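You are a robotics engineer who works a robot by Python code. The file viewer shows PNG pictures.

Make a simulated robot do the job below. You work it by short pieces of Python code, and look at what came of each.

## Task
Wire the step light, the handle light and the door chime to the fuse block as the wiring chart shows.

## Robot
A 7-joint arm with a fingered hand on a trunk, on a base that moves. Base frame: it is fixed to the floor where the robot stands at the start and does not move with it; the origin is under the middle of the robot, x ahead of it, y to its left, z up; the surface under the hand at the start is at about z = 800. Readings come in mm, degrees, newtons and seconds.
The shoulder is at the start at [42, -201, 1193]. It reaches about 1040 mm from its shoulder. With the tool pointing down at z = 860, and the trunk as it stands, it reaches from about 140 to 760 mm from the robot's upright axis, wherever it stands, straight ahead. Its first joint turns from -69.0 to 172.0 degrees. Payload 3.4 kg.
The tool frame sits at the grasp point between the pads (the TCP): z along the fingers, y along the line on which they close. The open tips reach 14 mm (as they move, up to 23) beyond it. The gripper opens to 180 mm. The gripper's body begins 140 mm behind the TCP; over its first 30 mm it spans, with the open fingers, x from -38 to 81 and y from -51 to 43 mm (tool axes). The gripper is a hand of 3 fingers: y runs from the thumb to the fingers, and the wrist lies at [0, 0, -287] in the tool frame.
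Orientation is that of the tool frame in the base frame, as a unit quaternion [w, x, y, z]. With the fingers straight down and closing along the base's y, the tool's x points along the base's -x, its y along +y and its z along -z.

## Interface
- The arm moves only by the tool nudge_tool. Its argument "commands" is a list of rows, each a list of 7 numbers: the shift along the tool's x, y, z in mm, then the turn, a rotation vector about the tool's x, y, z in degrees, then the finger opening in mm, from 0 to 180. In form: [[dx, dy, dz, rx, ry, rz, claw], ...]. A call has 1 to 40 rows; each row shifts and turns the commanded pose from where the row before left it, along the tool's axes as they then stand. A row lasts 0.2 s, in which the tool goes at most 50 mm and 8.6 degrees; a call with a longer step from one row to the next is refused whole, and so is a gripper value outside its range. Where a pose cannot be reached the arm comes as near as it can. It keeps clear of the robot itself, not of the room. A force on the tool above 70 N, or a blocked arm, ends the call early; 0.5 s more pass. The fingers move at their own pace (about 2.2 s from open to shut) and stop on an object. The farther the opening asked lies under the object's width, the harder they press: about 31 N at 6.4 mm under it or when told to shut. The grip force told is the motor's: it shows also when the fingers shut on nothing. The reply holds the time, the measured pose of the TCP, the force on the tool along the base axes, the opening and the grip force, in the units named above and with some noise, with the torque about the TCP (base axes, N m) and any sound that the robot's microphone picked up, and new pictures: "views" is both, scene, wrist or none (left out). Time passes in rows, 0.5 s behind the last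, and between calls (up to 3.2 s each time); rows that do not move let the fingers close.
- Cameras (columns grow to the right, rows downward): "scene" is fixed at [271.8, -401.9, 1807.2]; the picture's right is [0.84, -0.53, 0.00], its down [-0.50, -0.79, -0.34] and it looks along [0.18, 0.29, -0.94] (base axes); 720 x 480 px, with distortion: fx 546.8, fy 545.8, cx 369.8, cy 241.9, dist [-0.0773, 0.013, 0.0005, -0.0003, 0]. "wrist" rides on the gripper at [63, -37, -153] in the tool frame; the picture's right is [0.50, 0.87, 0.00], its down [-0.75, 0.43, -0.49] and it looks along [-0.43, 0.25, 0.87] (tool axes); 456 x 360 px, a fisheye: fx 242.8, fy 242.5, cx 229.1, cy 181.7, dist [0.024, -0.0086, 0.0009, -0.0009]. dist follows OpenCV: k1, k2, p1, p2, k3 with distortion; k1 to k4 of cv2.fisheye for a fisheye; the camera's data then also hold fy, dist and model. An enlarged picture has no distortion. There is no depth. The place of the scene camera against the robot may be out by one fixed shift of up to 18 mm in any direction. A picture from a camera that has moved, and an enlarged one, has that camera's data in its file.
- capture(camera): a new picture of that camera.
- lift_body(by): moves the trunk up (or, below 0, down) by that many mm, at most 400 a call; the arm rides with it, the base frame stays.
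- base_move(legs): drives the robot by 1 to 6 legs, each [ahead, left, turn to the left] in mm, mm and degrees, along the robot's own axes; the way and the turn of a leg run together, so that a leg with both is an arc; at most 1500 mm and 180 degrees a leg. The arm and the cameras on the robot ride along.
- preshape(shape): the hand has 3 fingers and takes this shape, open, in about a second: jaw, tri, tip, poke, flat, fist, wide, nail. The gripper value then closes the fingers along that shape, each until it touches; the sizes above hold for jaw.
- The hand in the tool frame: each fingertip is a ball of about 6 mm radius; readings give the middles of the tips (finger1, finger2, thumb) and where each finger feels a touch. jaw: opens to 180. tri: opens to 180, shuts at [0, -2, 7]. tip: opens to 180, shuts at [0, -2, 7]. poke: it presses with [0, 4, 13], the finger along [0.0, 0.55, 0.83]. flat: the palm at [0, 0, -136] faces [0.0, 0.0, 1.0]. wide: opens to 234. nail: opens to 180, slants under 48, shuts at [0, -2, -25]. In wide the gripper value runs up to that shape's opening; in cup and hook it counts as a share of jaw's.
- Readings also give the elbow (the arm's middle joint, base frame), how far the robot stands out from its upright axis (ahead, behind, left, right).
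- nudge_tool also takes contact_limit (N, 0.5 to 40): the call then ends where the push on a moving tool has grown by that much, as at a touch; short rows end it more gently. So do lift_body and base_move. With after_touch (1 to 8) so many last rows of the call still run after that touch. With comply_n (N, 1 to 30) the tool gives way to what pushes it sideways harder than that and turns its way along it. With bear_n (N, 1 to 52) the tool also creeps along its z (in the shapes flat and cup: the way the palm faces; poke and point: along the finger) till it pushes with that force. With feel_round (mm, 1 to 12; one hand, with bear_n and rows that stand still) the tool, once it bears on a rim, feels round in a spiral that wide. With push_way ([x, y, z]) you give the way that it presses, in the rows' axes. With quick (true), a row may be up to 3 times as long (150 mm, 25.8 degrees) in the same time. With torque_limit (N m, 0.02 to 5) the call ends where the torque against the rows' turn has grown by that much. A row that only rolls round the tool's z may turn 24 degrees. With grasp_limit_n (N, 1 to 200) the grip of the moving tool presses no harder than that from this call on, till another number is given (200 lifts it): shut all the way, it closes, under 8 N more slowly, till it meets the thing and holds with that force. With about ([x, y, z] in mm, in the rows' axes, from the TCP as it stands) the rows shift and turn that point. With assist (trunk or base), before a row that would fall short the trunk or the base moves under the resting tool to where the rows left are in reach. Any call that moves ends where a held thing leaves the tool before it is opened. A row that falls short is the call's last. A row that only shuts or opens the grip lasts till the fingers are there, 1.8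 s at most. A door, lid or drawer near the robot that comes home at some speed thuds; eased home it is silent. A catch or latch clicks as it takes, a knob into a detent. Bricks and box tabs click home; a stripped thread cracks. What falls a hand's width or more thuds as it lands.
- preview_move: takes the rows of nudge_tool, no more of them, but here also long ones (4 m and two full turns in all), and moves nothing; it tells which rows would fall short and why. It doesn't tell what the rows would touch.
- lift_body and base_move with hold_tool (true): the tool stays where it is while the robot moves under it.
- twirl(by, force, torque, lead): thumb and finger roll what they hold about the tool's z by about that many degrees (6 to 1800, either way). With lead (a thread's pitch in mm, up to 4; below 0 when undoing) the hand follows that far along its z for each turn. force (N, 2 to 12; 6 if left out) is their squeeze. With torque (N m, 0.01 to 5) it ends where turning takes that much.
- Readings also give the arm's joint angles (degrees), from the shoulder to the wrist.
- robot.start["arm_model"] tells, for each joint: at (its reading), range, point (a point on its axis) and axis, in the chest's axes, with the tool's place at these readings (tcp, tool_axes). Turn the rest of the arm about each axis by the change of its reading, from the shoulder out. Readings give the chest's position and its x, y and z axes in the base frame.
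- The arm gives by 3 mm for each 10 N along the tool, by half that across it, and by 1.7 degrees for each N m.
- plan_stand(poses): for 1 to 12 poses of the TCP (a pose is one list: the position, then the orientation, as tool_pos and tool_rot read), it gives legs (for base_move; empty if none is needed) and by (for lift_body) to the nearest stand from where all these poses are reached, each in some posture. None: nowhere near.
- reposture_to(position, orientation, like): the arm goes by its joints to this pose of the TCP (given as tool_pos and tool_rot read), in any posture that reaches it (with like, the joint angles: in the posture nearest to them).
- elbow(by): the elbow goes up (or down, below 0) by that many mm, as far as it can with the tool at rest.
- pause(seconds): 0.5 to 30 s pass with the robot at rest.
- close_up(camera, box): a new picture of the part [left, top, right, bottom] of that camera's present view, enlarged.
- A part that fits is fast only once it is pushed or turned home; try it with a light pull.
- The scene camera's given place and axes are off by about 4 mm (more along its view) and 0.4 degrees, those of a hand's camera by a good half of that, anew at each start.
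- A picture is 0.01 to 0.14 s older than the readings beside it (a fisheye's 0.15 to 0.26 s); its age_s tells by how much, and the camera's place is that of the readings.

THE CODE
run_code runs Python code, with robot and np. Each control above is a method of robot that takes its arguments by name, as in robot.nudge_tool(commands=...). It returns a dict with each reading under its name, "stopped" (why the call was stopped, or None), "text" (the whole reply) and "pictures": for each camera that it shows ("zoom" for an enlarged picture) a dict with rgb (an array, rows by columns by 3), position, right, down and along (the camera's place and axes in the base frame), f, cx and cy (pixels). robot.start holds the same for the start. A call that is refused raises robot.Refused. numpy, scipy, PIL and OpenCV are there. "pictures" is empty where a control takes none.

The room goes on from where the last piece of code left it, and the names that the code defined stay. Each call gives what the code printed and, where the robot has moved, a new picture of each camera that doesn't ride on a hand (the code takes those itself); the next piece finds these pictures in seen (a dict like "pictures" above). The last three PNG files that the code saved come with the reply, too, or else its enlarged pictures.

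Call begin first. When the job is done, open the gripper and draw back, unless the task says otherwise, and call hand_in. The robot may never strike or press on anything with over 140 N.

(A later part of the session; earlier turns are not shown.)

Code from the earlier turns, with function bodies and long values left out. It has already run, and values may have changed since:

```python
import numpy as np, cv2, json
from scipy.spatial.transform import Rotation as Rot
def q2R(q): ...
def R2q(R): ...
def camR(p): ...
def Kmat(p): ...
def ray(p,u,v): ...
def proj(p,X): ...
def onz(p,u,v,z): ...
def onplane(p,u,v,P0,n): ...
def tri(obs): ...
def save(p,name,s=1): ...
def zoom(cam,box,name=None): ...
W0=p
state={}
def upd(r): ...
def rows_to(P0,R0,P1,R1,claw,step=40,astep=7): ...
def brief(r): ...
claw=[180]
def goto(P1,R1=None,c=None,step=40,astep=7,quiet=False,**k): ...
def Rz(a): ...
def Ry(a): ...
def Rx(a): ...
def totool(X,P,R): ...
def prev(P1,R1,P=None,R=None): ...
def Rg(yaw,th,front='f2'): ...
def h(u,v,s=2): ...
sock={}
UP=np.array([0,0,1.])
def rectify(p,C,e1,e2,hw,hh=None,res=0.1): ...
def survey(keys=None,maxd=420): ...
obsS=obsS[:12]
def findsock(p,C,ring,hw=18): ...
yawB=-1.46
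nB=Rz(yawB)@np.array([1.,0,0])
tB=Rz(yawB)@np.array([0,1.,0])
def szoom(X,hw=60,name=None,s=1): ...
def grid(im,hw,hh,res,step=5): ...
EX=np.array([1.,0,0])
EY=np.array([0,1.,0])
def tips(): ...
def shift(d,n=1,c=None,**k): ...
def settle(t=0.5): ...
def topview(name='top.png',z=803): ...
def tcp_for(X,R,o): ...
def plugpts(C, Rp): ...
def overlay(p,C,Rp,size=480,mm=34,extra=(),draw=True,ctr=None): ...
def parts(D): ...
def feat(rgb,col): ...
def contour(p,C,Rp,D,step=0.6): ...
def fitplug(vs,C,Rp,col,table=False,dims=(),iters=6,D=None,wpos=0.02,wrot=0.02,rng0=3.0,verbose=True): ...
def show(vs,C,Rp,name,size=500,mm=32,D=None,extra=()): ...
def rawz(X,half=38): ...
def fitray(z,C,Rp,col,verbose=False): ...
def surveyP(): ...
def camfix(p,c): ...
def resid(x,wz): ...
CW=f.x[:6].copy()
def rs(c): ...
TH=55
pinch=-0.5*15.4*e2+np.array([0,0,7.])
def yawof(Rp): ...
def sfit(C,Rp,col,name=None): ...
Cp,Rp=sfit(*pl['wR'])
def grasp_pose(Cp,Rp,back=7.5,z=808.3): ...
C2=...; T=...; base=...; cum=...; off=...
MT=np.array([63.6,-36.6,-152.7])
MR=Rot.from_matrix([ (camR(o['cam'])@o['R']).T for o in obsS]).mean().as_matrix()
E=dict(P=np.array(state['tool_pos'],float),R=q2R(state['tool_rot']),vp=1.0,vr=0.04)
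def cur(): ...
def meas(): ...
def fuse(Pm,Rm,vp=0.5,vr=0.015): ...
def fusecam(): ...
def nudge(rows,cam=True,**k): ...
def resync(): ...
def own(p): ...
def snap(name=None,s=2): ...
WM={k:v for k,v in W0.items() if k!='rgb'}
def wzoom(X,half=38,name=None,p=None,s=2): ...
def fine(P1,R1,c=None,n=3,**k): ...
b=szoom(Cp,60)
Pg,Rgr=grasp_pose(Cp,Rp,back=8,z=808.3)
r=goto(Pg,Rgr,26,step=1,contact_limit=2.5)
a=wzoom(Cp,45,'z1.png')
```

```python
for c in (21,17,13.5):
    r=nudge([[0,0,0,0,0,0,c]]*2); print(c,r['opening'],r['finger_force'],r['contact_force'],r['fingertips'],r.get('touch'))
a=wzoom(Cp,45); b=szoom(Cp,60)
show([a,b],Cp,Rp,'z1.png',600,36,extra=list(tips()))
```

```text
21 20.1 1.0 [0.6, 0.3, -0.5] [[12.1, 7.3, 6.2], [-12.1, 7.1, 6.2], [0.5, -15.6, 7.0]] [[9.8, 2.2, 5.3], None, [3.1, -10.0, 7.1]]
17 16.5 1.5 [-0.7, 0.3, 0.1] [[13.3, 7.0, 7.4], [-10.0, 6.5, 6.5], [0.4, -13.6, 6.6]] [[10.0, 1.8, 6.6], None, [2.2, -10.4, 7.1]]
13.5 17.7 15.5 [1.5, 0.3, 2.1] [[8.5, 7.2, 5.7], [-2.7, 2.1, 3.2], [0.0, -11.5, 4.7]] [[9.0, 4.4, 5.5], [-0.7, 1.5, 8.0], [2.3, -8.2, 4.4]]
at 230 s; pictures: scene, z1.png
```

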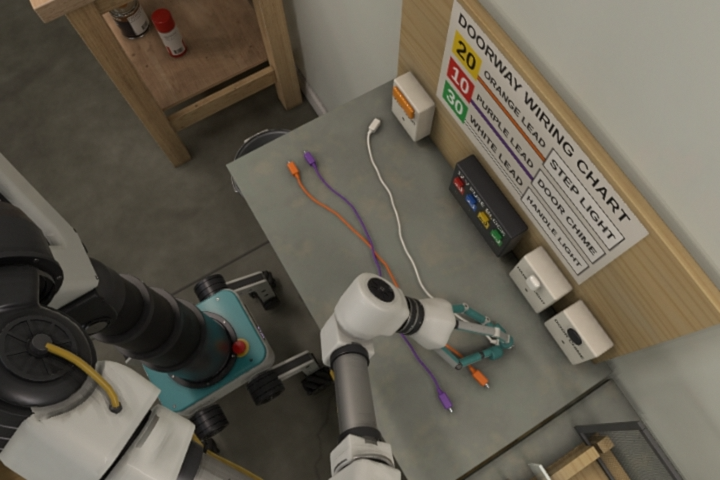

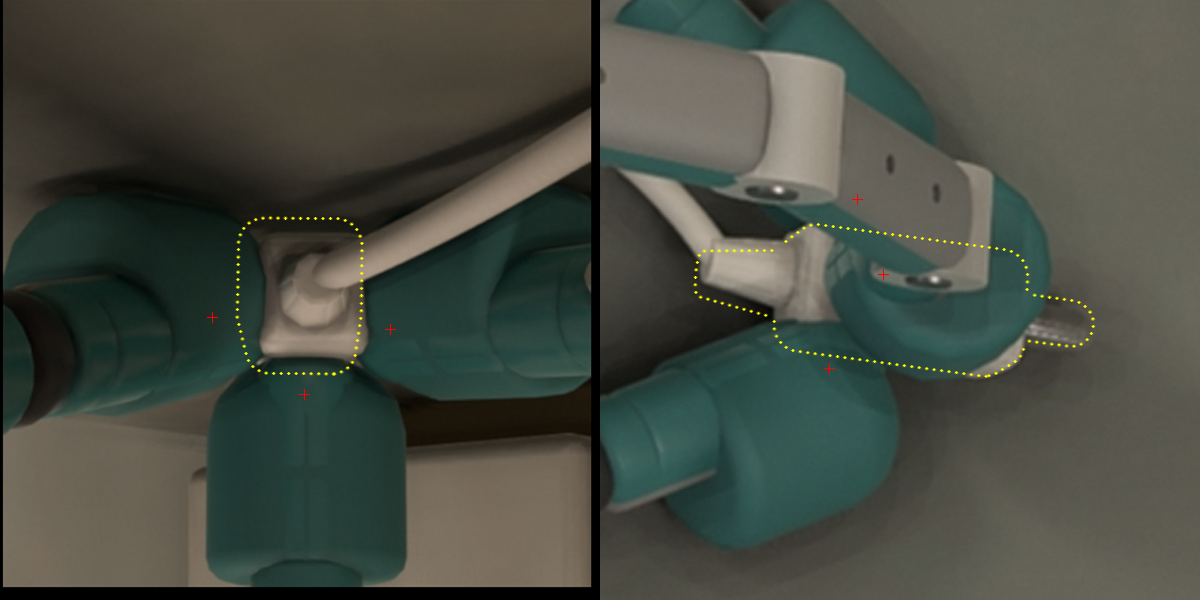

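```python
r=shift([0,0,8],4); print(r['opening'],r['finger_force'],r['contact_force'],r['fingertips'],r.get('touch'))
a1=wzoom(cur()[0]+cur()[1]@pinch,38)
r=shift([0,0,30],6); print(r['opening'],r['finger_force'],r['contact_force'],r['fingertips'],r.get('touch'))
X=cur()[0]+cur()[1]@pinch
a=wzoom(X,38); b=szoom(X,60)
save(np.hstack([overlay(v,X,Rp,500,30,draw=False)['rgb'] for v in (a,b)]),'z1.png')
save(a1,'z2.png')
```

```text
17.0 12.4 [0.3, 0.0, -0.3] [[11.2, 6.2, 5.8], [-2.0, 0.8, 2.7], [0.3, -12.8, 5.7]] [[9.1, 2.8, 5.5], [-0.3, -1.1, 6.3], [2.2, -9.6, 6.0]]
16.7 12.7 [0.5, 0.4, -0.4] [[11.2, 6.2, 5.8], [-3.6, 1.9, 2.8], [0.3, -12.8, 5.7]] [[8.5, 2.9, 6.3], [1.2, -0.7, 4.6], [2.5, -9.8, 6.3]]
at 234 s; pictures: scene, z1.png, z2.png
```

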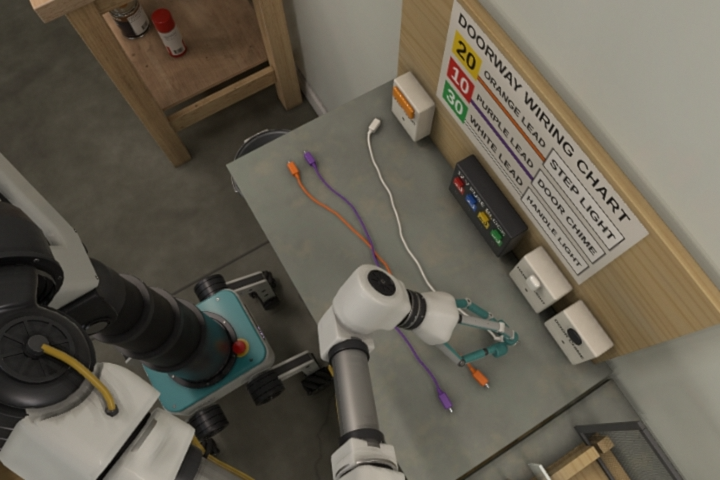

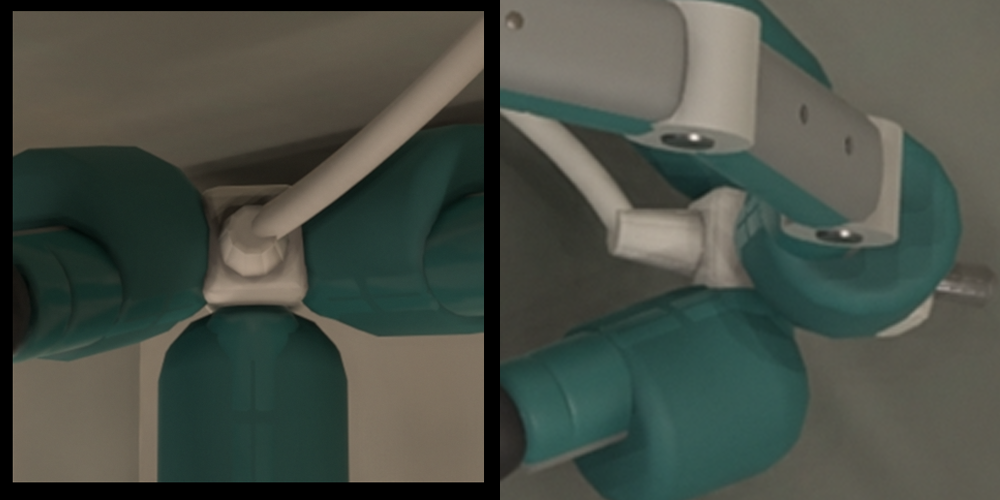

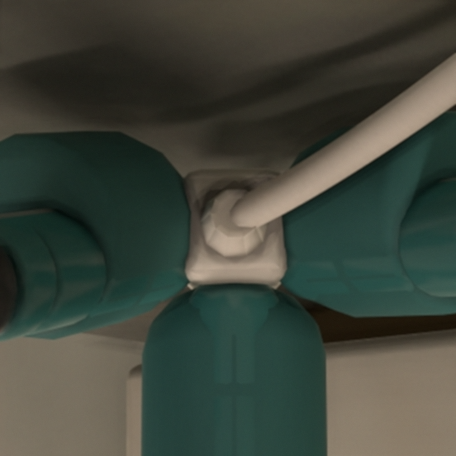

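```python
def wfix(name=None,s=2):
    z=own(zoom('wrist',[192,117,268,193]))
    if name: save(z,name,s)
    return z
def intool(p):
    P,R=p['P'],p['R']; q=dict(p); q['position']=R.T@(p['position']-P); q['right'],q['down'],q['along']=camR(p)@R; return q
w0=wfix(); r=settle(4); w1=wfix(); print(r['finger_force'],r['fingertips'])
X0=np.array([540,-350,890.])
Rb=Rg(0,62,'f2'); prev(X0-Rb@pinch,Rb)
r=goto(X0-Rb@pinch,Rb,step=15,astep=5)
hv=[]
for roll in (-40,40):
    Rr=Rx(roll)@Rb; prev(X0-Rr@pinch,Rr)
    r=fine(X0-Rr@pinch,Rr,astep=5); hv.append(szoom(X0,60))
w2=wfix()
save(np.hstack([w0['rgb'],w1['rgb'],w2['rgb']]),'z2.png')
ov=[overlay(v,X0+[8,0,0],Rp,600,30,draw=False) for v in hv]
save(np.hstack([o['rgb'] for o in ov]),'z1.png')
```

```text
15.0 [[11.2, 6.2, 5.8], [-2.4, 0.7, 3.1], [0.3, -12.8, 5.7]]
every row is in reach
stop None t 240.0 pos [538.1, -350.3, 901.0] rot [0.496, 0.224, 0.828, 0.135] F [-0.3, 0.0, 0.5] T [0.0, -0.02, 0.0] op 16.6 ff 13.4 J [42.0, 78.3, -97.3, 116.4, -39.7, -46.4, 61.5]
every row is in reach
fine 2 [-0.13  0.04 -0.01] None elbow [150.9, -537.4, 1176.8] F [0.6, -0.5, -0.5]
every row is in reach
fine 2 [0.03 0.31 0.21] None elbow [76.3, -575.9, 1260.1] F [-0.6, -0.2, -0.1]
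at 251 s; pictures: scene, z2.png, z1.png
```

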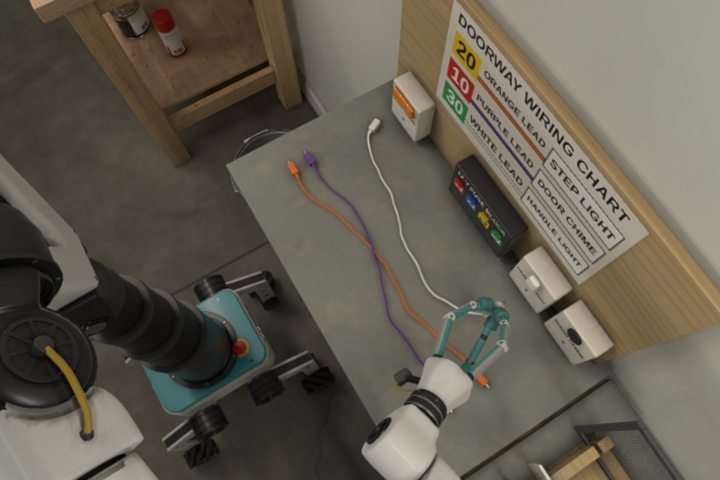

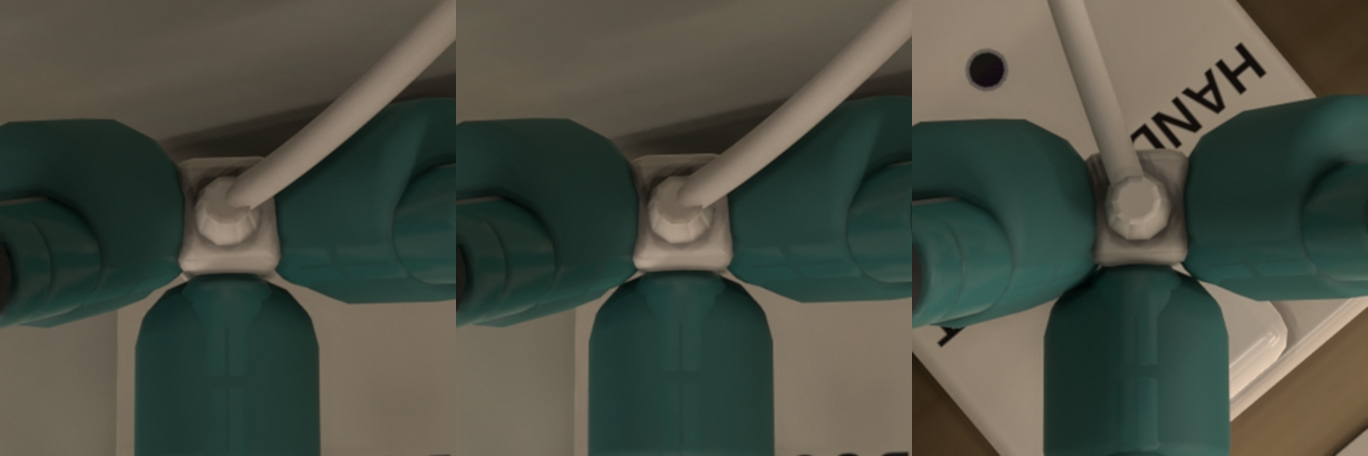

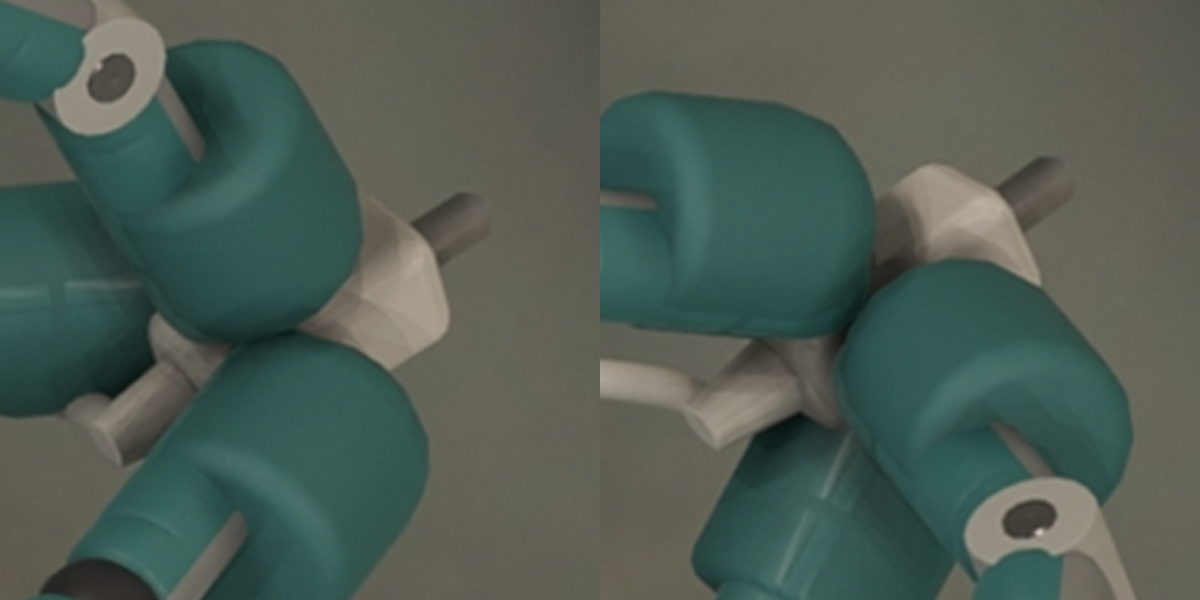

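```python
ot=[intool(o) for o in ov]
tipT,e=tri([(ot[0],486,207),(ot[1],469,170)]); print(tipT,e)
srT,e=tri([(ot[0],106,445),(ot[1],102,427)]); print(srT,e)
axT=(tipT-srT); print(np.linalg.norm(axT)); axT/=np.linalg.norm(axT)
G=Rg(0,TH,'f2')
print('in grasp frame: tip',G@(tipT-pinch),'sr',G@(srT-pinch),'axis',G@axT,'pitch',np.degrees(np.arcsin((G@axT)[2])))
wt=intool(w2); print(proj(wt,tipT),proj(wt,srT),proj(wt,srT+10*axT))
def axR(ax,upv):
    y=np.cross(upv,ax); y/=np.linalg.norm(y); return np.c_[ax,y,np.cross(ax,y)]
RpT=axR(axT,G.T@UP); CT=srT+24*axT
show(ot+[wt],CT,RpT,'z1.png',500,30,extra=[tipT,srT])
```

```text
[-3.76  1.66 35.41] [0.39 0.39]
[13.78 -9.09 -7.07] [0.43 0.43]
47.18929301569133
in grasp frame: tip [30.03 -0.44 -6.64] sr [-16.55  -0.98   0.88] axis [ 0.99  0.01 -0.16] pitch -9.168035218892427
[222.68 220.18] [213.97 194.76] [216.22 201.34]
at 251 s; pictures: z1.png
```

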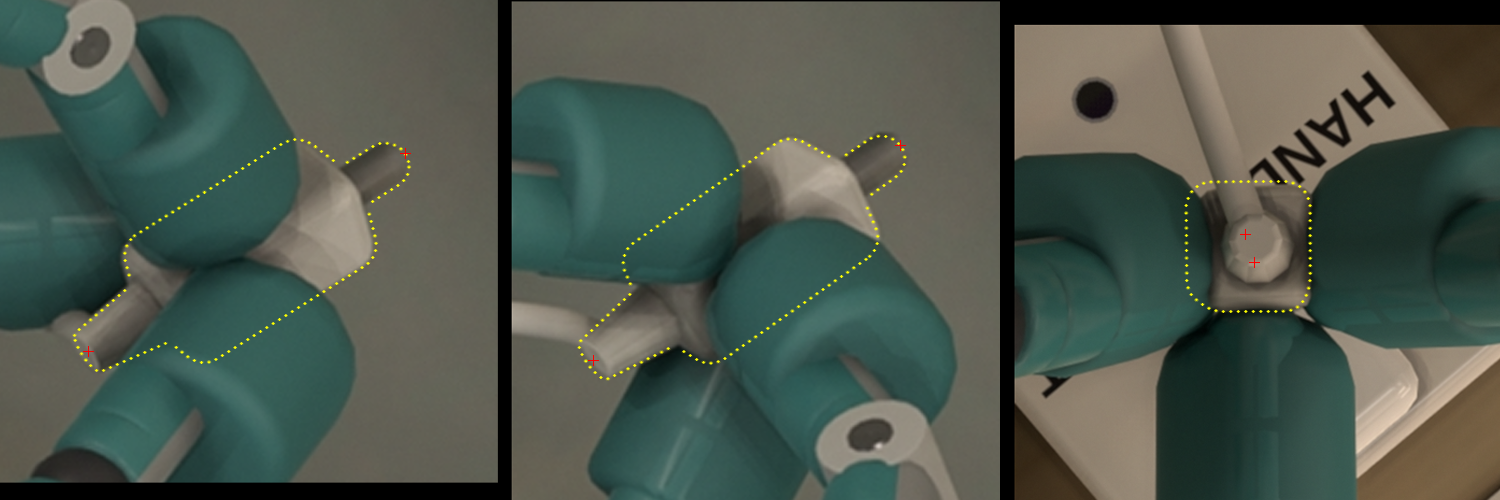

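```python
def Rins(axT):
    return Rz(yawB)@axR(axT,G.T@UP).T
RI=Rins(axT)
def at(k,back,up=0,left=0,S=None):
    S=sock[k] if S is None else S
    return S-back*nB+up*UP+left*tB-RI@tipT
prev(at('handle',25,18),RI)
r=goto(at('handle',45,25),RI,step=15,astep=5)
r=fine(at('handle',12,17),RI,step=8,contact_limit=3)
w=wfix(); X,s,r0,im=findsock(w,sock['handle'],False,12); print(X-sock['handle'],s)
P,R=cur(); b=szoom(sock['handle']-15*nB,60)
show([w,b],P+R@CT,R@RpT,'z1.png',600,34,extra=[P+R@tipT,P+R@srT,sock['handle']])
```

```text
every row is in reach
stop None t 253.0 pos [547.6, -345.5, 882.9] rot [0.516, 0.235, 0.813, 0.129] F [0.7, -0.2, -0.2] T [-0.01, 0.03, -0.01] op 16.6 ff 15.4 J [40.3, 73.8, -97.3, 112.1, -42.4, -50.5, 64.7]
fine 2 [ 0.07 -0.12 -0.08] None elbow [123.5, -552.0, 1203.7] F [-0.2, 0.1, -0.1]
[0.02 0.8  0.7 ] 0.9759507179260254
at 256 s; pictures: scene, z1.png
```

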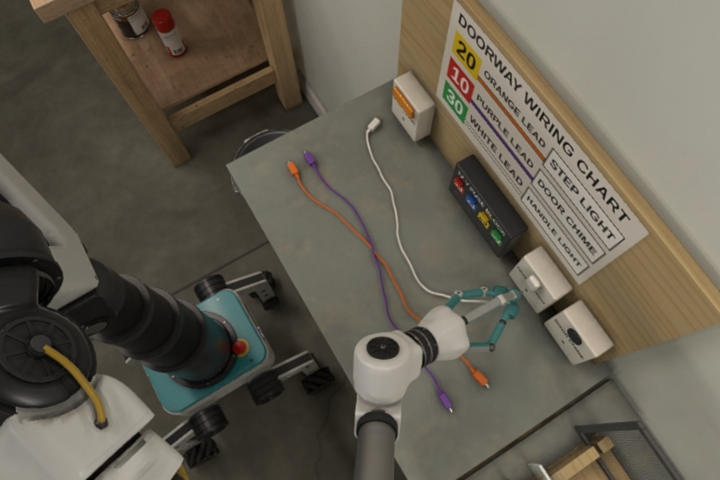

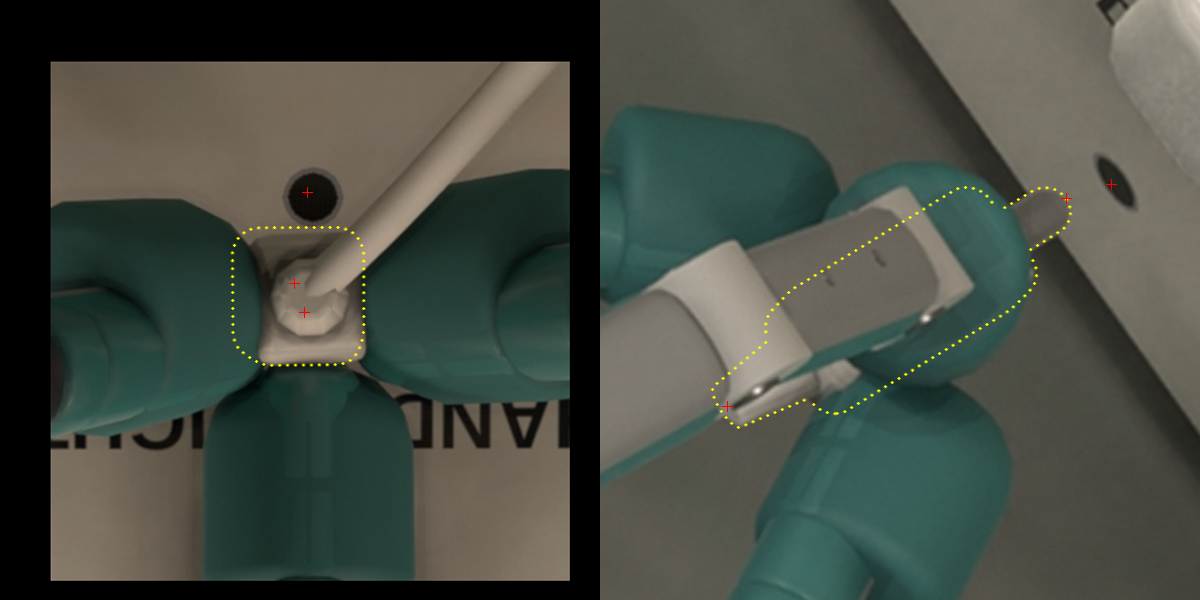

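```python
def depth(k,Pm=None):
    P,R=cur() if Pm is None else Pm
    d=P+R@tipT-sock[k]; return np.array([d@nB,d@tB,d[2]])
def rep(k,r):
    print('in,left,up est',depth(k),'meas',depth(k,meas()),'F',r.get('mean force',r['contact_force']),'T',r['wrist_torque'],'ff',r['finger_force'],'|',r['stopped'],'|',[l for l in r['text'].split('\n') if 'sound' in l or 'hear' in l or 'click' in l])
r=fine(at('handle',4,0,-0.3),RI,step=6,contact_limit=3); rep('handle',r)
r=shift(9*nB,12,contact_limit=5); rep('handle',r); print(r['text'])
P,R=cur(); b=szoom(sock['handle']-15*nB,60); w=wfix()
show([w,b],P+R@CT,R@RpT,'z1.png',600,34,extra=[P+R@tipT,sock['handle']])
```

```text
fine 2 [ 0.21 -0.06 -0.02] None elbow [133.0, -547.5, 1195.3] F [0.4, -1.4, 0.2]
in,left,up est [-3.78 -0.36  0.03] meas [-2.98 -0.64  1.16] F [0.4, -1.4, 0.2] T [0.01, -0.02, 0.02] ff 12.5 | None | []
in,left,up est [ 5.22 -0.36  0.03] meas [4.7  0.31 1.07] F [-4.0, -1.0, 0.0] T [-0.03, 0.03, -0.01] ff 15.3 | None | []
time: 261.3
tool_pos: [599.6, -346.2, 857.7]
tool_rot: [0.518, 0.235, 0.812, 0.13]
contact_force: [-4.0, -1.0, 0.0]
wrist_torque: [-0.03, 0.03, -0.01]
opening: 16.6
finger_force: 15.3
shape: jaw
fingertips: [[10.8, 4.9, 5.5], [-0.7, 0.3, 3.1], [0.3, -11.8, 5.0]]
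touch: [[9.2, 3.4, 6.1], [2.2, -1.8, 5.9], [1.8, -9.5, 6.0]]
joint angles: [42.5, 67.4, -96.6, 102.2, -41.1, -46.4, 65.9]
elbow: [138.3, -544.3, 1191.8]
joints allow a turn about the tool's z of: [260.0, -260.0]
trunk travel left (down, up): [-430.0, 112.0]
robot x, y, heading: [3.2, -0.5, 0.1]
stands out: [612.0, 256.0, 237.0, 624.0]
chest position: [4.4, -7.0, 1325.4]
chest axes: [[1.0, 0.0, -0.0087], [0.0, 1.0, 0.0056], [0.0087, -0.0056, 0.9999]]
at 261 s; pictures: scene, z1.png
```

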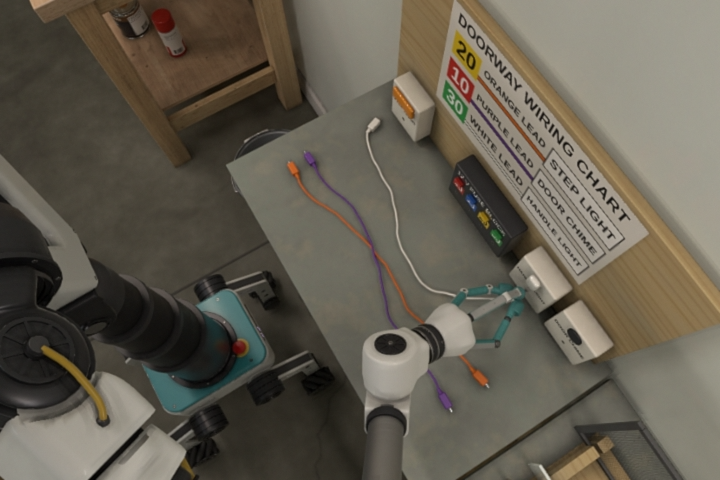

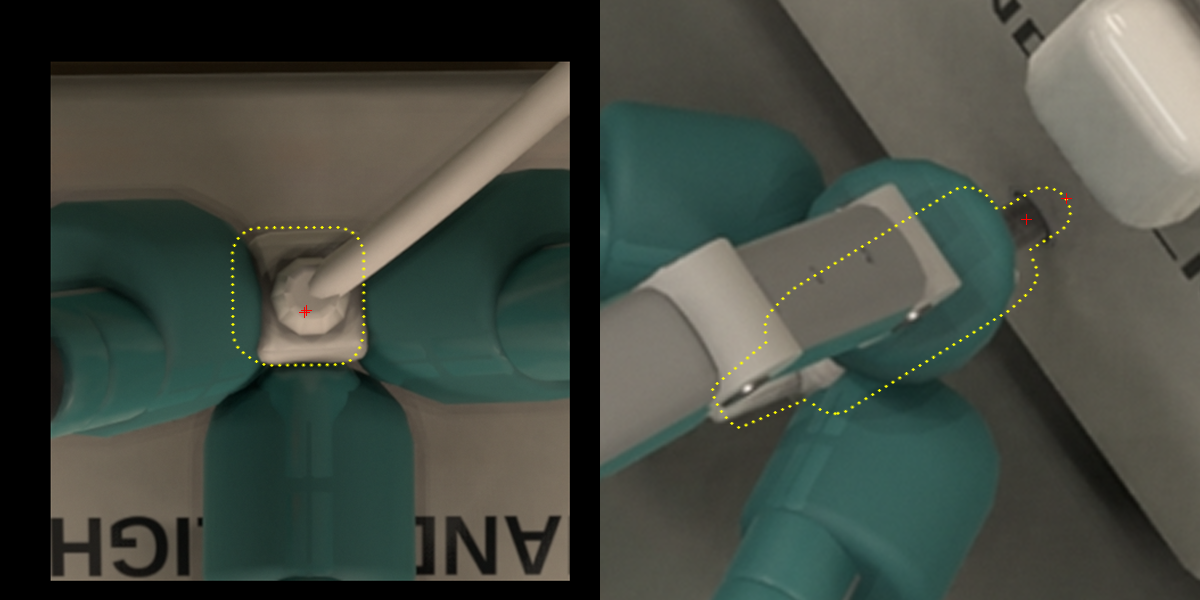

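```python
def push(k,d,n=None,hold=2,**kw):
    P,R=cur(); n=n or int(np.ceil(abs(d)/0.5)); dd=R.T@(nB*d)/n
    r=nudge([[*dd,0,0,0,claw[0]]]*n+[[0,0,0,0,0,0,claw[0]]]*hold,**kw); rep(k,r); return r
for i in range(5):
    r=push('handle',1.5,hold=3)
    if -r['mean force'][0]>11: break
print(r['text'])
P,R=cur(); b=szoom(sock['handle']-15*nB,60); w=wfix()
show([w,b],sock['handle']-14*nB,Rz(yawB),'z1.png',600,34,extra=[P+R@tipT,sock['handle']])
```

```text
in,left,up est [ 6.72 -0.36  0.03] meas [ 5.89 -0.15  0.21] F [-5.2, -0.44, 0.93] T [-0.02, 0.06, -0.02] ff 15.9 | None | []
in,left,up est [ 8.22 -0.36  0.03] meas [5.85 0.04 1.31] F [-6.59, 0.01, 1.07] T [-0.01, 0.06, -0.01] ff 17.8 | None | []
in,left,up est [ 9.72 -0.36  0.03] meas [ 7.56 -0.22 -0.49] F [-9.37, -0.13, 1.32] T [0.02, 0.08, -0.05] ff 17.2 | None | []
in,left,up est [11.22 -0.36  0.03] meas [8.15 0.2  1.81] F [-11.0, 0.37, 1.7] T [-0.01, 0.07, -0.02] ff 17.5 | None | []
in,left,up est [12.72 -0.36  0.03] meas [10.46  0.53  1.38] F [-9.7, -0.13, 1.51] T [0.0, 0.05, -0.04] ff 20.0 | None | ['heard: snap']
time: 270.5
tool_pos: [605.4, -346.0, 858.1]
tool_rot: [0.517, 0.237, 0.812, 0.129]
contact_force: [-8.7, 0.6, 2.5]
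mean force: [-9.7, -0.13, 1.51]
wrist_torque: [0.0, 0.05, -0.04]
opening: 17.4
finger_force: 20.0
shape: jaw
fingertips: [[11.2, 5.1, 5.2], [-1.5, -0.2, 2.4], [-0.2, -12.5, 4.5]]
touch: [[8.6, 2.5, 5.1], [1.7, -3.5, 5.0], [1.0, -9.2, 5.0]]
joint angles: [42.9, 67.0, -96.2, 101.3, -40.3, -45.5, 65.5]
elbow: [141.8, -542.6, 1192.4]
joints allow a turn about the tool's z of: [260.0, -260.0]
trunk travel left (down, up): [-430.0, 112.0]
robot x, y, heading: [3.2, -0.5, 0.1]
stands out: [619.0, 256.0, 237.0, 622.0]
chest position: [2.9, -7.7, 1325.1]
chest axes: [[1.0, 0.0, -0.0079], [0.0, 1.0, 0.0053], [0.0079, -0.0053, 1.0]]
heard: snap
at 271 s; pictures: scene, z1.png
```

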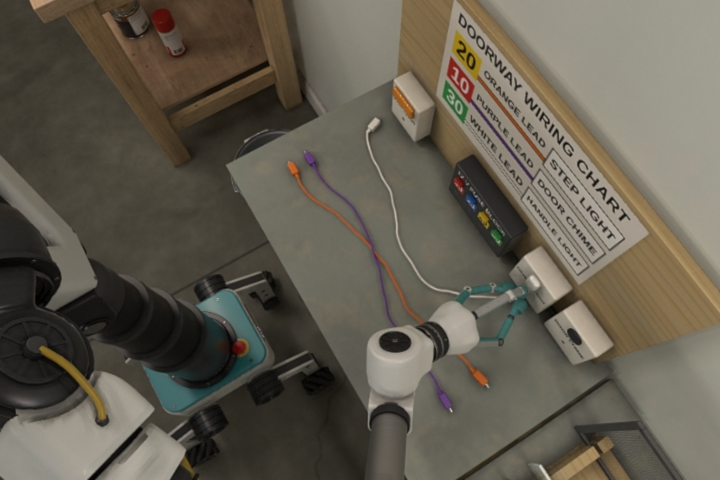

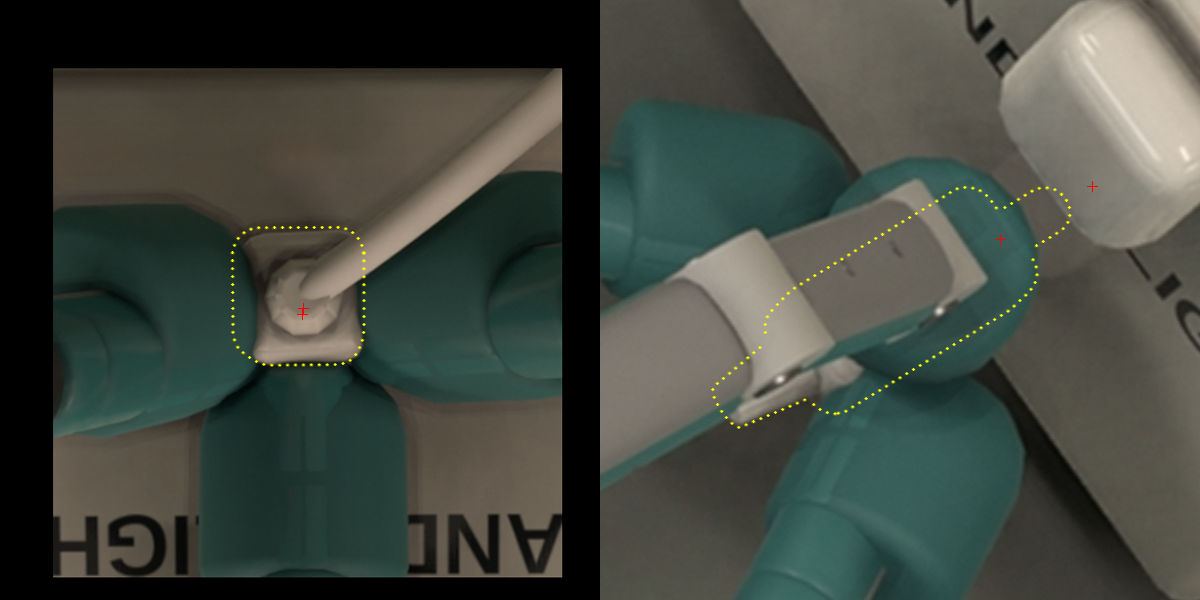

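```python
r=push('handle',1.0,hold=3)
r=push('handle',-3.0,hold=3)
for i in range(6):
    if r['mean force'][0]>2.0: break
    r=push('handle',-0.7,hold=3)
```

```text
in,left,up est [13.72 -0.36  0.03] meas [10.63  0.56  1.39] F [-8.66, 0.24, 1.03] T [0.0, 0.05, -0.01] ff 19.6 | None | []
in,left,up est [10.72 -0.36  0.03] meas [10.56  0.28  0.97] F [-4.47, 0.33, 1.0] T [0.01, 0.03, -0.05] ff 19.5 | None | []
in,left,up est [10.02 -0.36  0.03] meas [10.56  0.18  1.37] F [-3.68, 0.6, -0.16] T [-0.01, -0.03, 0.02] ff 19.3 | None | []
in,left,up est [ 9.76 -0.03  0.31] meas [10.5   0.46  1.27] F [-2.42, 0.08, 0.55] T [0.01, 0.01, 0.01] ff 19.2 | None | []
in,left,up est [9.46 0.16 0.45] meas [10.4   0.55  1.17] F [-2.35, -0.11, 0.39] T [-0.02, 0.03, 0.01] ff 19.3 | None | []
in,left,up est [9.19 0.12 0.32] meas [10.39  0.85  0.97] F [1.06, 0.11, 0.36] T [-0.01, -0.02, 0.0] ff 17.6 | None | []
in,left,up est [8.49 0.12 0.32] meas [9.99 0.64 0.67] F [2.17, 0.2, 0.29] T [-0.02, -0.03, -0.01] ff 15.8 | None | []
at 284 s; pictures: scene
```

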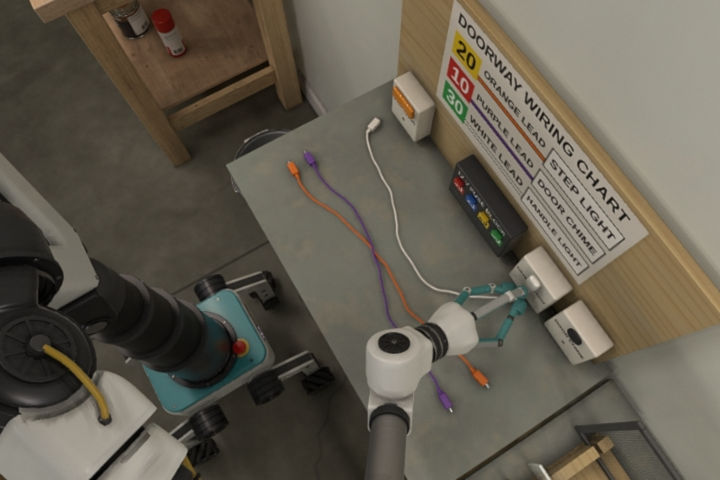

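```python
r=push('handle',4.5,hold=3)
r=push('handle',-3.2,hold=3)
def release():
    P,R=cur(); b=R.T@(-nB); u=R.T@UP
    r=nudge([[*(b*3),0,0,0,22],[*(b*4),0,0,0,24],[*(b*4+u*2),0,0,0,28],[*(b*3+u*3),0,0,0,30]]); brief(r); print(r.get('touch'),[l for l in r['text'].split('\n') if 'heard' in l])
    return r
def release():
    P,R=cur(); b=R.T@(-nB); u=R.T@UP
    r=nudge([[0,0,0,0,0,0,21]]); brief(r); print(r.get('touch'),r['fingertips'])
    r=nudge([[*(b*4),0,0,0,21],[*(b*4+u*1),0,0,0,25],[*(b*4+u*3),0,0,0,30]]); brief(r); print(r.get('touch'),[l for l in r['text'].split('\n') if 'heard' in l])
    return r
r=release()
w=wfix()
r=shift(-12*nB+22*UP,4); r=shift(-30*nB+20*UP,3)
b=szoom(sock['handle']-15*nB,60); w1=wzoom(sock['handle']-15*nB)
show([w,w1,b],sock['handle']-14*nB,Rz(yawB),'z1.png',500,34,extra=[sock['handle']])
```

```text
in,left,up est [12.99  0.12  0.32] meas [11.18 -0.24 -0.03] F [-5.11, 0.33, 0.38] T [0.01, 0.06, 0.05] ff 16.3 | None | []
in,left,up est [9.79 0.12 0.32] meas [10.92 -0.04  0.  ] F [-2.15, -0.01, 0.47] T [-0.04, 0.01, 0.0] ff 15.5 | None | []
stop None t 290.7 pos [606.4, -346.4, 856.8] rot [0.519, 0.236, 0.812, 0.129] F [-1.0, -0.1, 0.4] T [0.02, -0.02, -0.01] op 21.7 ff 0.1 J [42.3, 67.0, -95.7, 101.3, -40.9, -45.7, 65.7]
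[[9.9, 2.0, 6.2], None, [2.8, -10.0, 4.6]] [[12.2, 6.9, 6.1], [-3.1, 1.3, 3.3], [-0.2, -15.1, 4.8]]
stop None t 291.8 pos [594.2, -347.4, 860.7] rot [0.519, 0.236, 0.812, 0.129] F [0.8, 0.0, -0.1] T [-0.01, 0.01, 0.0] op 30.3 ff 0.0 J [41.4, 68.4, -95.7, 103.4, -41.6, -46.6, 65.8]
None []
at 294 s; pictures: scene, z1.png
```

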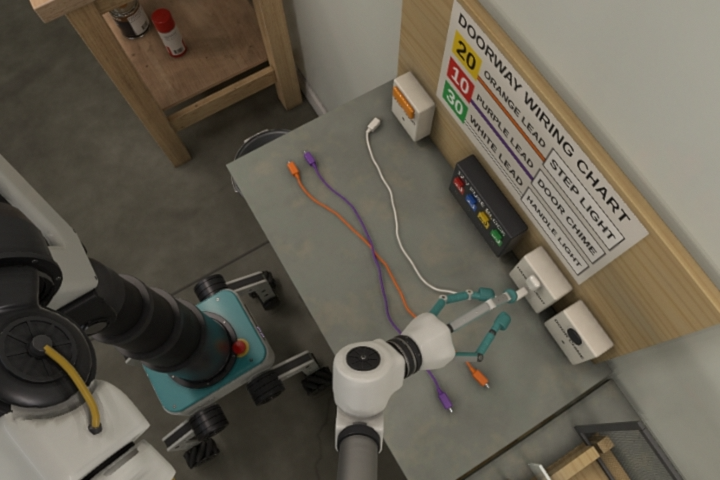

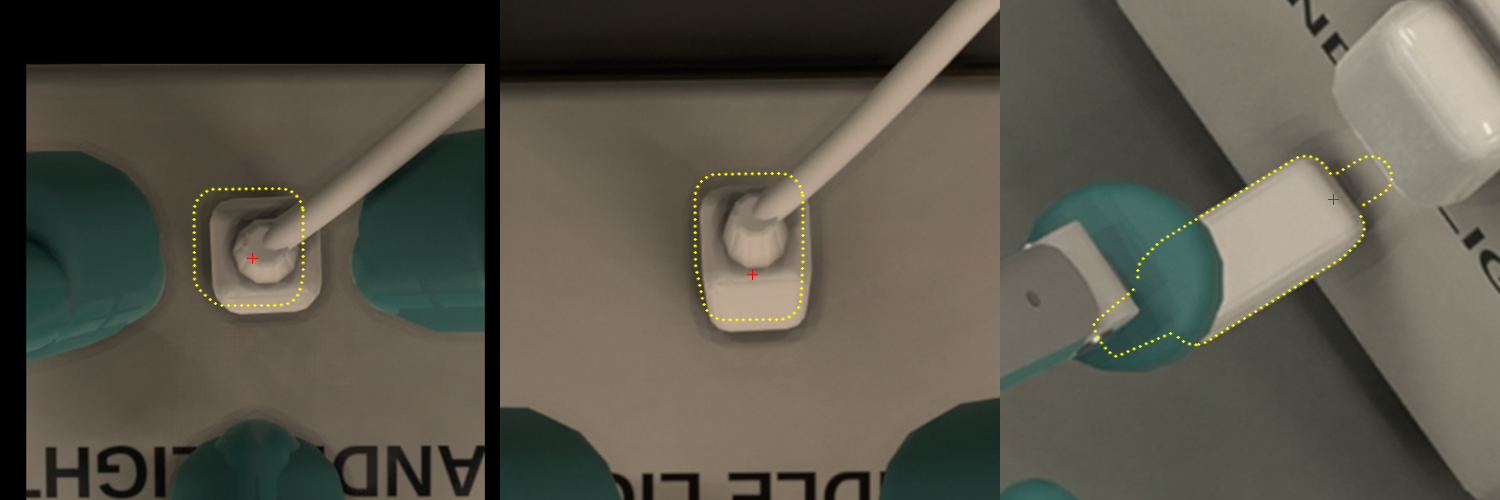

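```python
r=goto([520,-250,930],Rg(0,50,'f2'),30)
topview()
z=szoom([595,108,807],60)
save(grid(rectify(z,[595,108,812],-EY,EX,40,35,.125),40,35,.125),'z1.png')
```

```text
stop None t 295.3 pos [520.0, -249.6, 931.5] rot [0.406, 0.234, 0.877, 0.108] F [0.6, -0.4, -0.7] T [0.01, 0.03, 0.01] op 29.9 ff 0.1 J [50.5, 70.7, -98.4, 133.8, -8.6, -63.6, 36.4]
at 295 s; pictures: scene, top.png, z1.png
```

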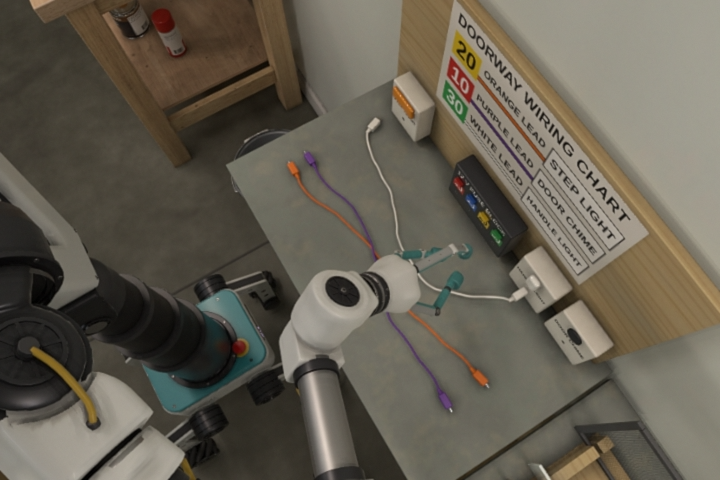

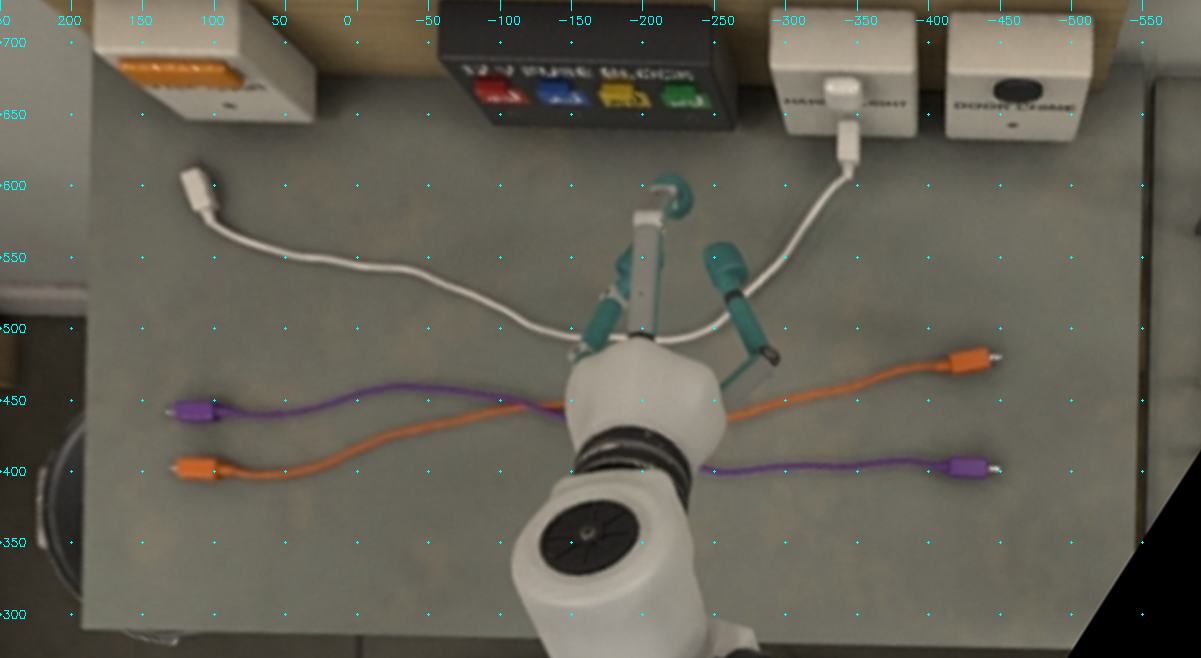

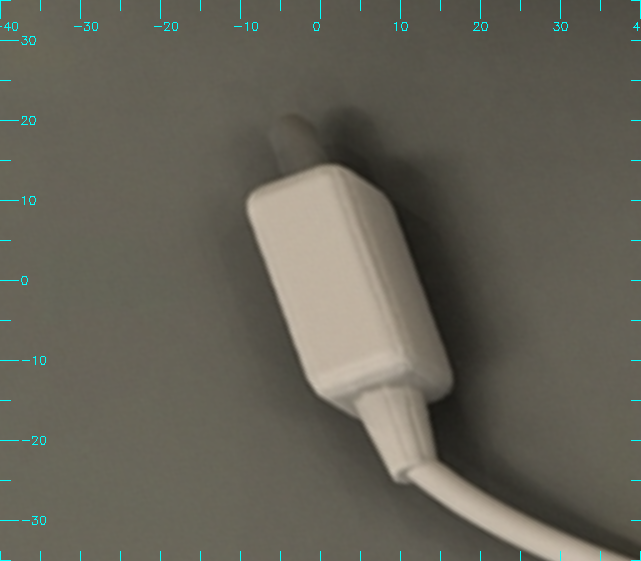

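```python
Cp,Rp=sfit(np.array([595,107,807.3]),Rz(20),'w')
def hover(Cp,Rp,back=8):
    Pg,Rgr=grasp_pose(Cp,Rp,back=back)
    pr=prev(Pg+[0,0,60],Rgr)
    if 'every row' not in pr['text']: return Pg,Rgr
    r=goto(Pg+[0,0,60],Rgr,26); print(r['elbow'])
    r=fine(Pg+[0,0,30],Rgr,26,n=1)
    r=fine(Pg+[0,0,14],Rgr,26,step=6,contact_limit=3)
    a=wzoom(Cp,45); b=szoom(Cp,60)
    P,R=cur()
    show([a,b],Cp,Rp,'z1.png',600,40,extra=[P+R@pinch])
    print(r['joint angles'])
    return Pg,Rgr
Pg,Rgr=hover(Cp,Rp)
```

```text
fit C [594.94 106.67 807.32] yaw,pitch(down+),roll [19.75 -0.15 -0.14] n [142] med 0.08 {}
score 29.3
every row is in reach
stop None t 298.7 pos [585.4, 105.8, 876.2] rot [0.417, 0.077, 0.884, 0.195] F [0.3, 0.4, 0.6] T [0.0, 0.01, -0.03] op 25.8 ff 0.1 J [52.7, 23.7, -101.9, 105.3, -9.3, -66.4, 30.6]
[308.7, -329.0, 1097.8]
fine 0 [ 0.16 -0.88 -0.14] None elbow [301.7, -323.7, 1083.8] F [0.3, -0.2, 0.6]
fine 2 [0.25 0.06 0.16] None elbow [296.8, -318.3, 1078.4] F [-0.4, -0.4, -0.4]
[49.6, 22.5, -102.8, 98.8, -13.2, -62.4, 33.8]
at 302 s; pictures: scene, z1.png
```

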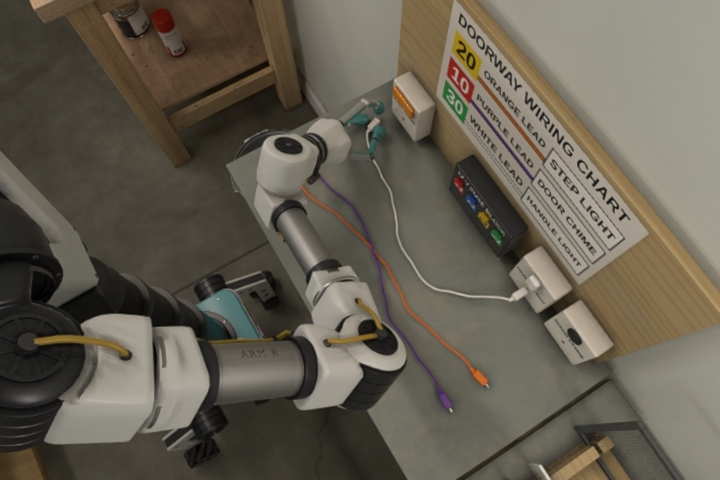

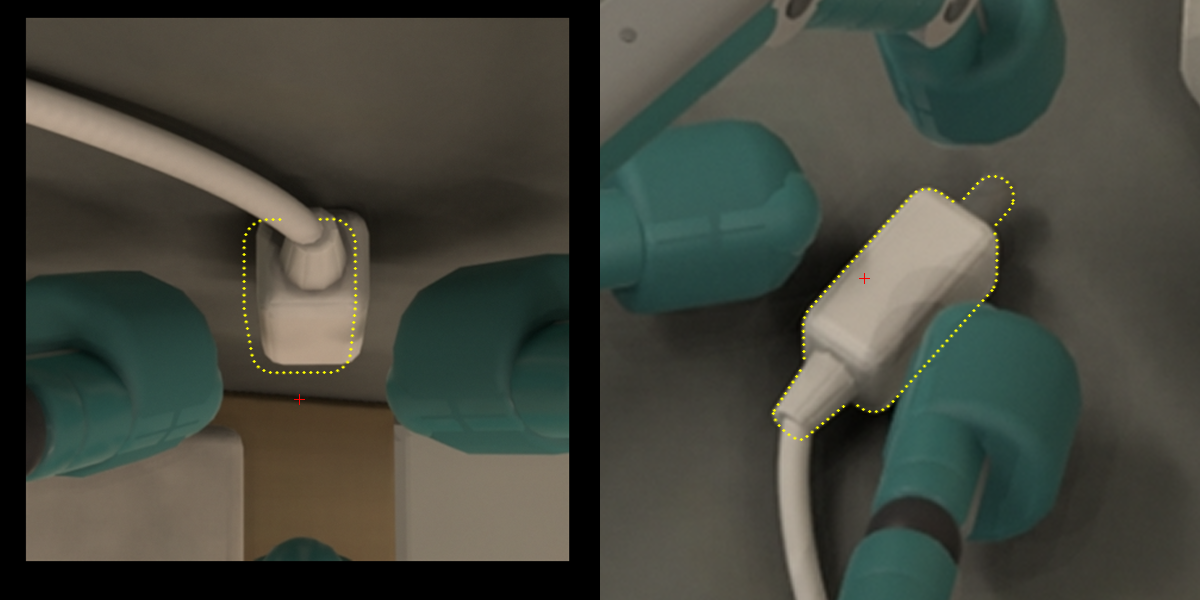

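```python
def descend(Pg,Rgr,left=0,fwd=0):
    yw=Rgr@np.array([0,0,1.]); aa=np.r_[yw[:2],0]; aa/=np.linalg.norm(aa); l=np.cross(UP,aa)
    Pq=Pg+left*l+fwd*aa
    r=goto(Pq+[0,0,12],Rgr,26,quiet=True)
    r=goto(Pq+[0,0,3],Rgr,26,step=3,contact_limit=3)
    if r['stopped']: return r
    r=goto(Pq+[0,0,0.5],Rgr,26,step=1,contact_limit=2.5); print(r.get('touch'))
    for i in range(4):
        t=r.get('touch')
        if r['stopped'] or (t and any(x is not None for x in t)): break
        r=shift([0,0,-0.6],contact_limit=2.5); print(cur()[0][2],r.get('touch'),r['contact_force'])
    return r
def close(cs=(21,17,13.5)):
    for c in cs:
        r=nudge([[0,0,0,0,0,0,c]]*2); print(c,r['opening'],r['finger_force'],r['contact_force'],r['fingertips'],r.get('touch'))
    return r
r=descend(Pg,Rgr,left=1.1)
w0=wfix()
r=close()
w1=wfix()
r=shift([0,0,8],4); r=shift([0,0,30],5); print(r['opening'],r['finger_force'],r['contact_force'],r['fingertips'],r.get('touch'))
w2=wfix(); X=cur()[0]+cur()[1]@pinch; b=szoom(X,60)
save(np.hstack([w0['rgb'],w1['rgb'],w2['rgb']]),'z2.png')
P,R=cur(); show([b],P+R@CT,R@RpT,'z1.png',600,34)
```

```text
stop None t 303.9 pos [586.6, 104.0, 822.1] rot [0.419, 0.075, 0.884, 0.195] F [0.1, -0.8, 0.7] T [-0.02, 0.0, -0.01] op 25.8 ff 0.1 J [48.7, 22.1, -103.1, 97.0, -14.8, -61.1, 34.3]
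stop None t 304.8 pos [586.0, 105.4, 819.5] rot [0.42, 0.08, 0.883, 0.197] F [0.6, 0.7, -0.2] T [0.03, 0.0, 0.0] op 25.8 ff 0.1 J [48.3, 22.1, -102.9, 96.5, -15.4, -60.9, 34.9]
None
818.6272455487932 [None, None, [4.3, -20.8, 13.5]] [0.0, -1.2, 1.0]
21 20.4 0.1 [0.6, 0.7, 0.7] [[14.8, 8.9, 7.0], [-15.6, 8.8, 7.1], [-0.1, -16.5, 7.6]] [None, None, [3.9, -18.9, 14.8]]
17 18.7 4.1 [0.4, 0.6, 0.0] [[12.5, 7.0, 6.7], [-9.5, 5.6, 6.5], [0.3, -12.8, 5.7]] [[9.7, 3.3, 6.1], None, [3.0, -8.5, 6.4]]
13.5 16.1 11.2 [0.0, -0.2, 0.6] [[11.4, 7.7, 5.9], [-3.0, 1.8, 2.9], [0.2, -11.1, 5.6]] [[9.2, 4.6, 6.4], [0.5, 0.4, 8.2], [2.2, -7.9, 6.1]]
14.3 0.2 [-0.4, -0.4, -0.1] [[10.6, 7.2, 6.5], [-10.4, 7.1, 6.5], [0.6, -12.4, 6.6]] None
at 312 s; pictures: scene, z2.png, z1.png
```

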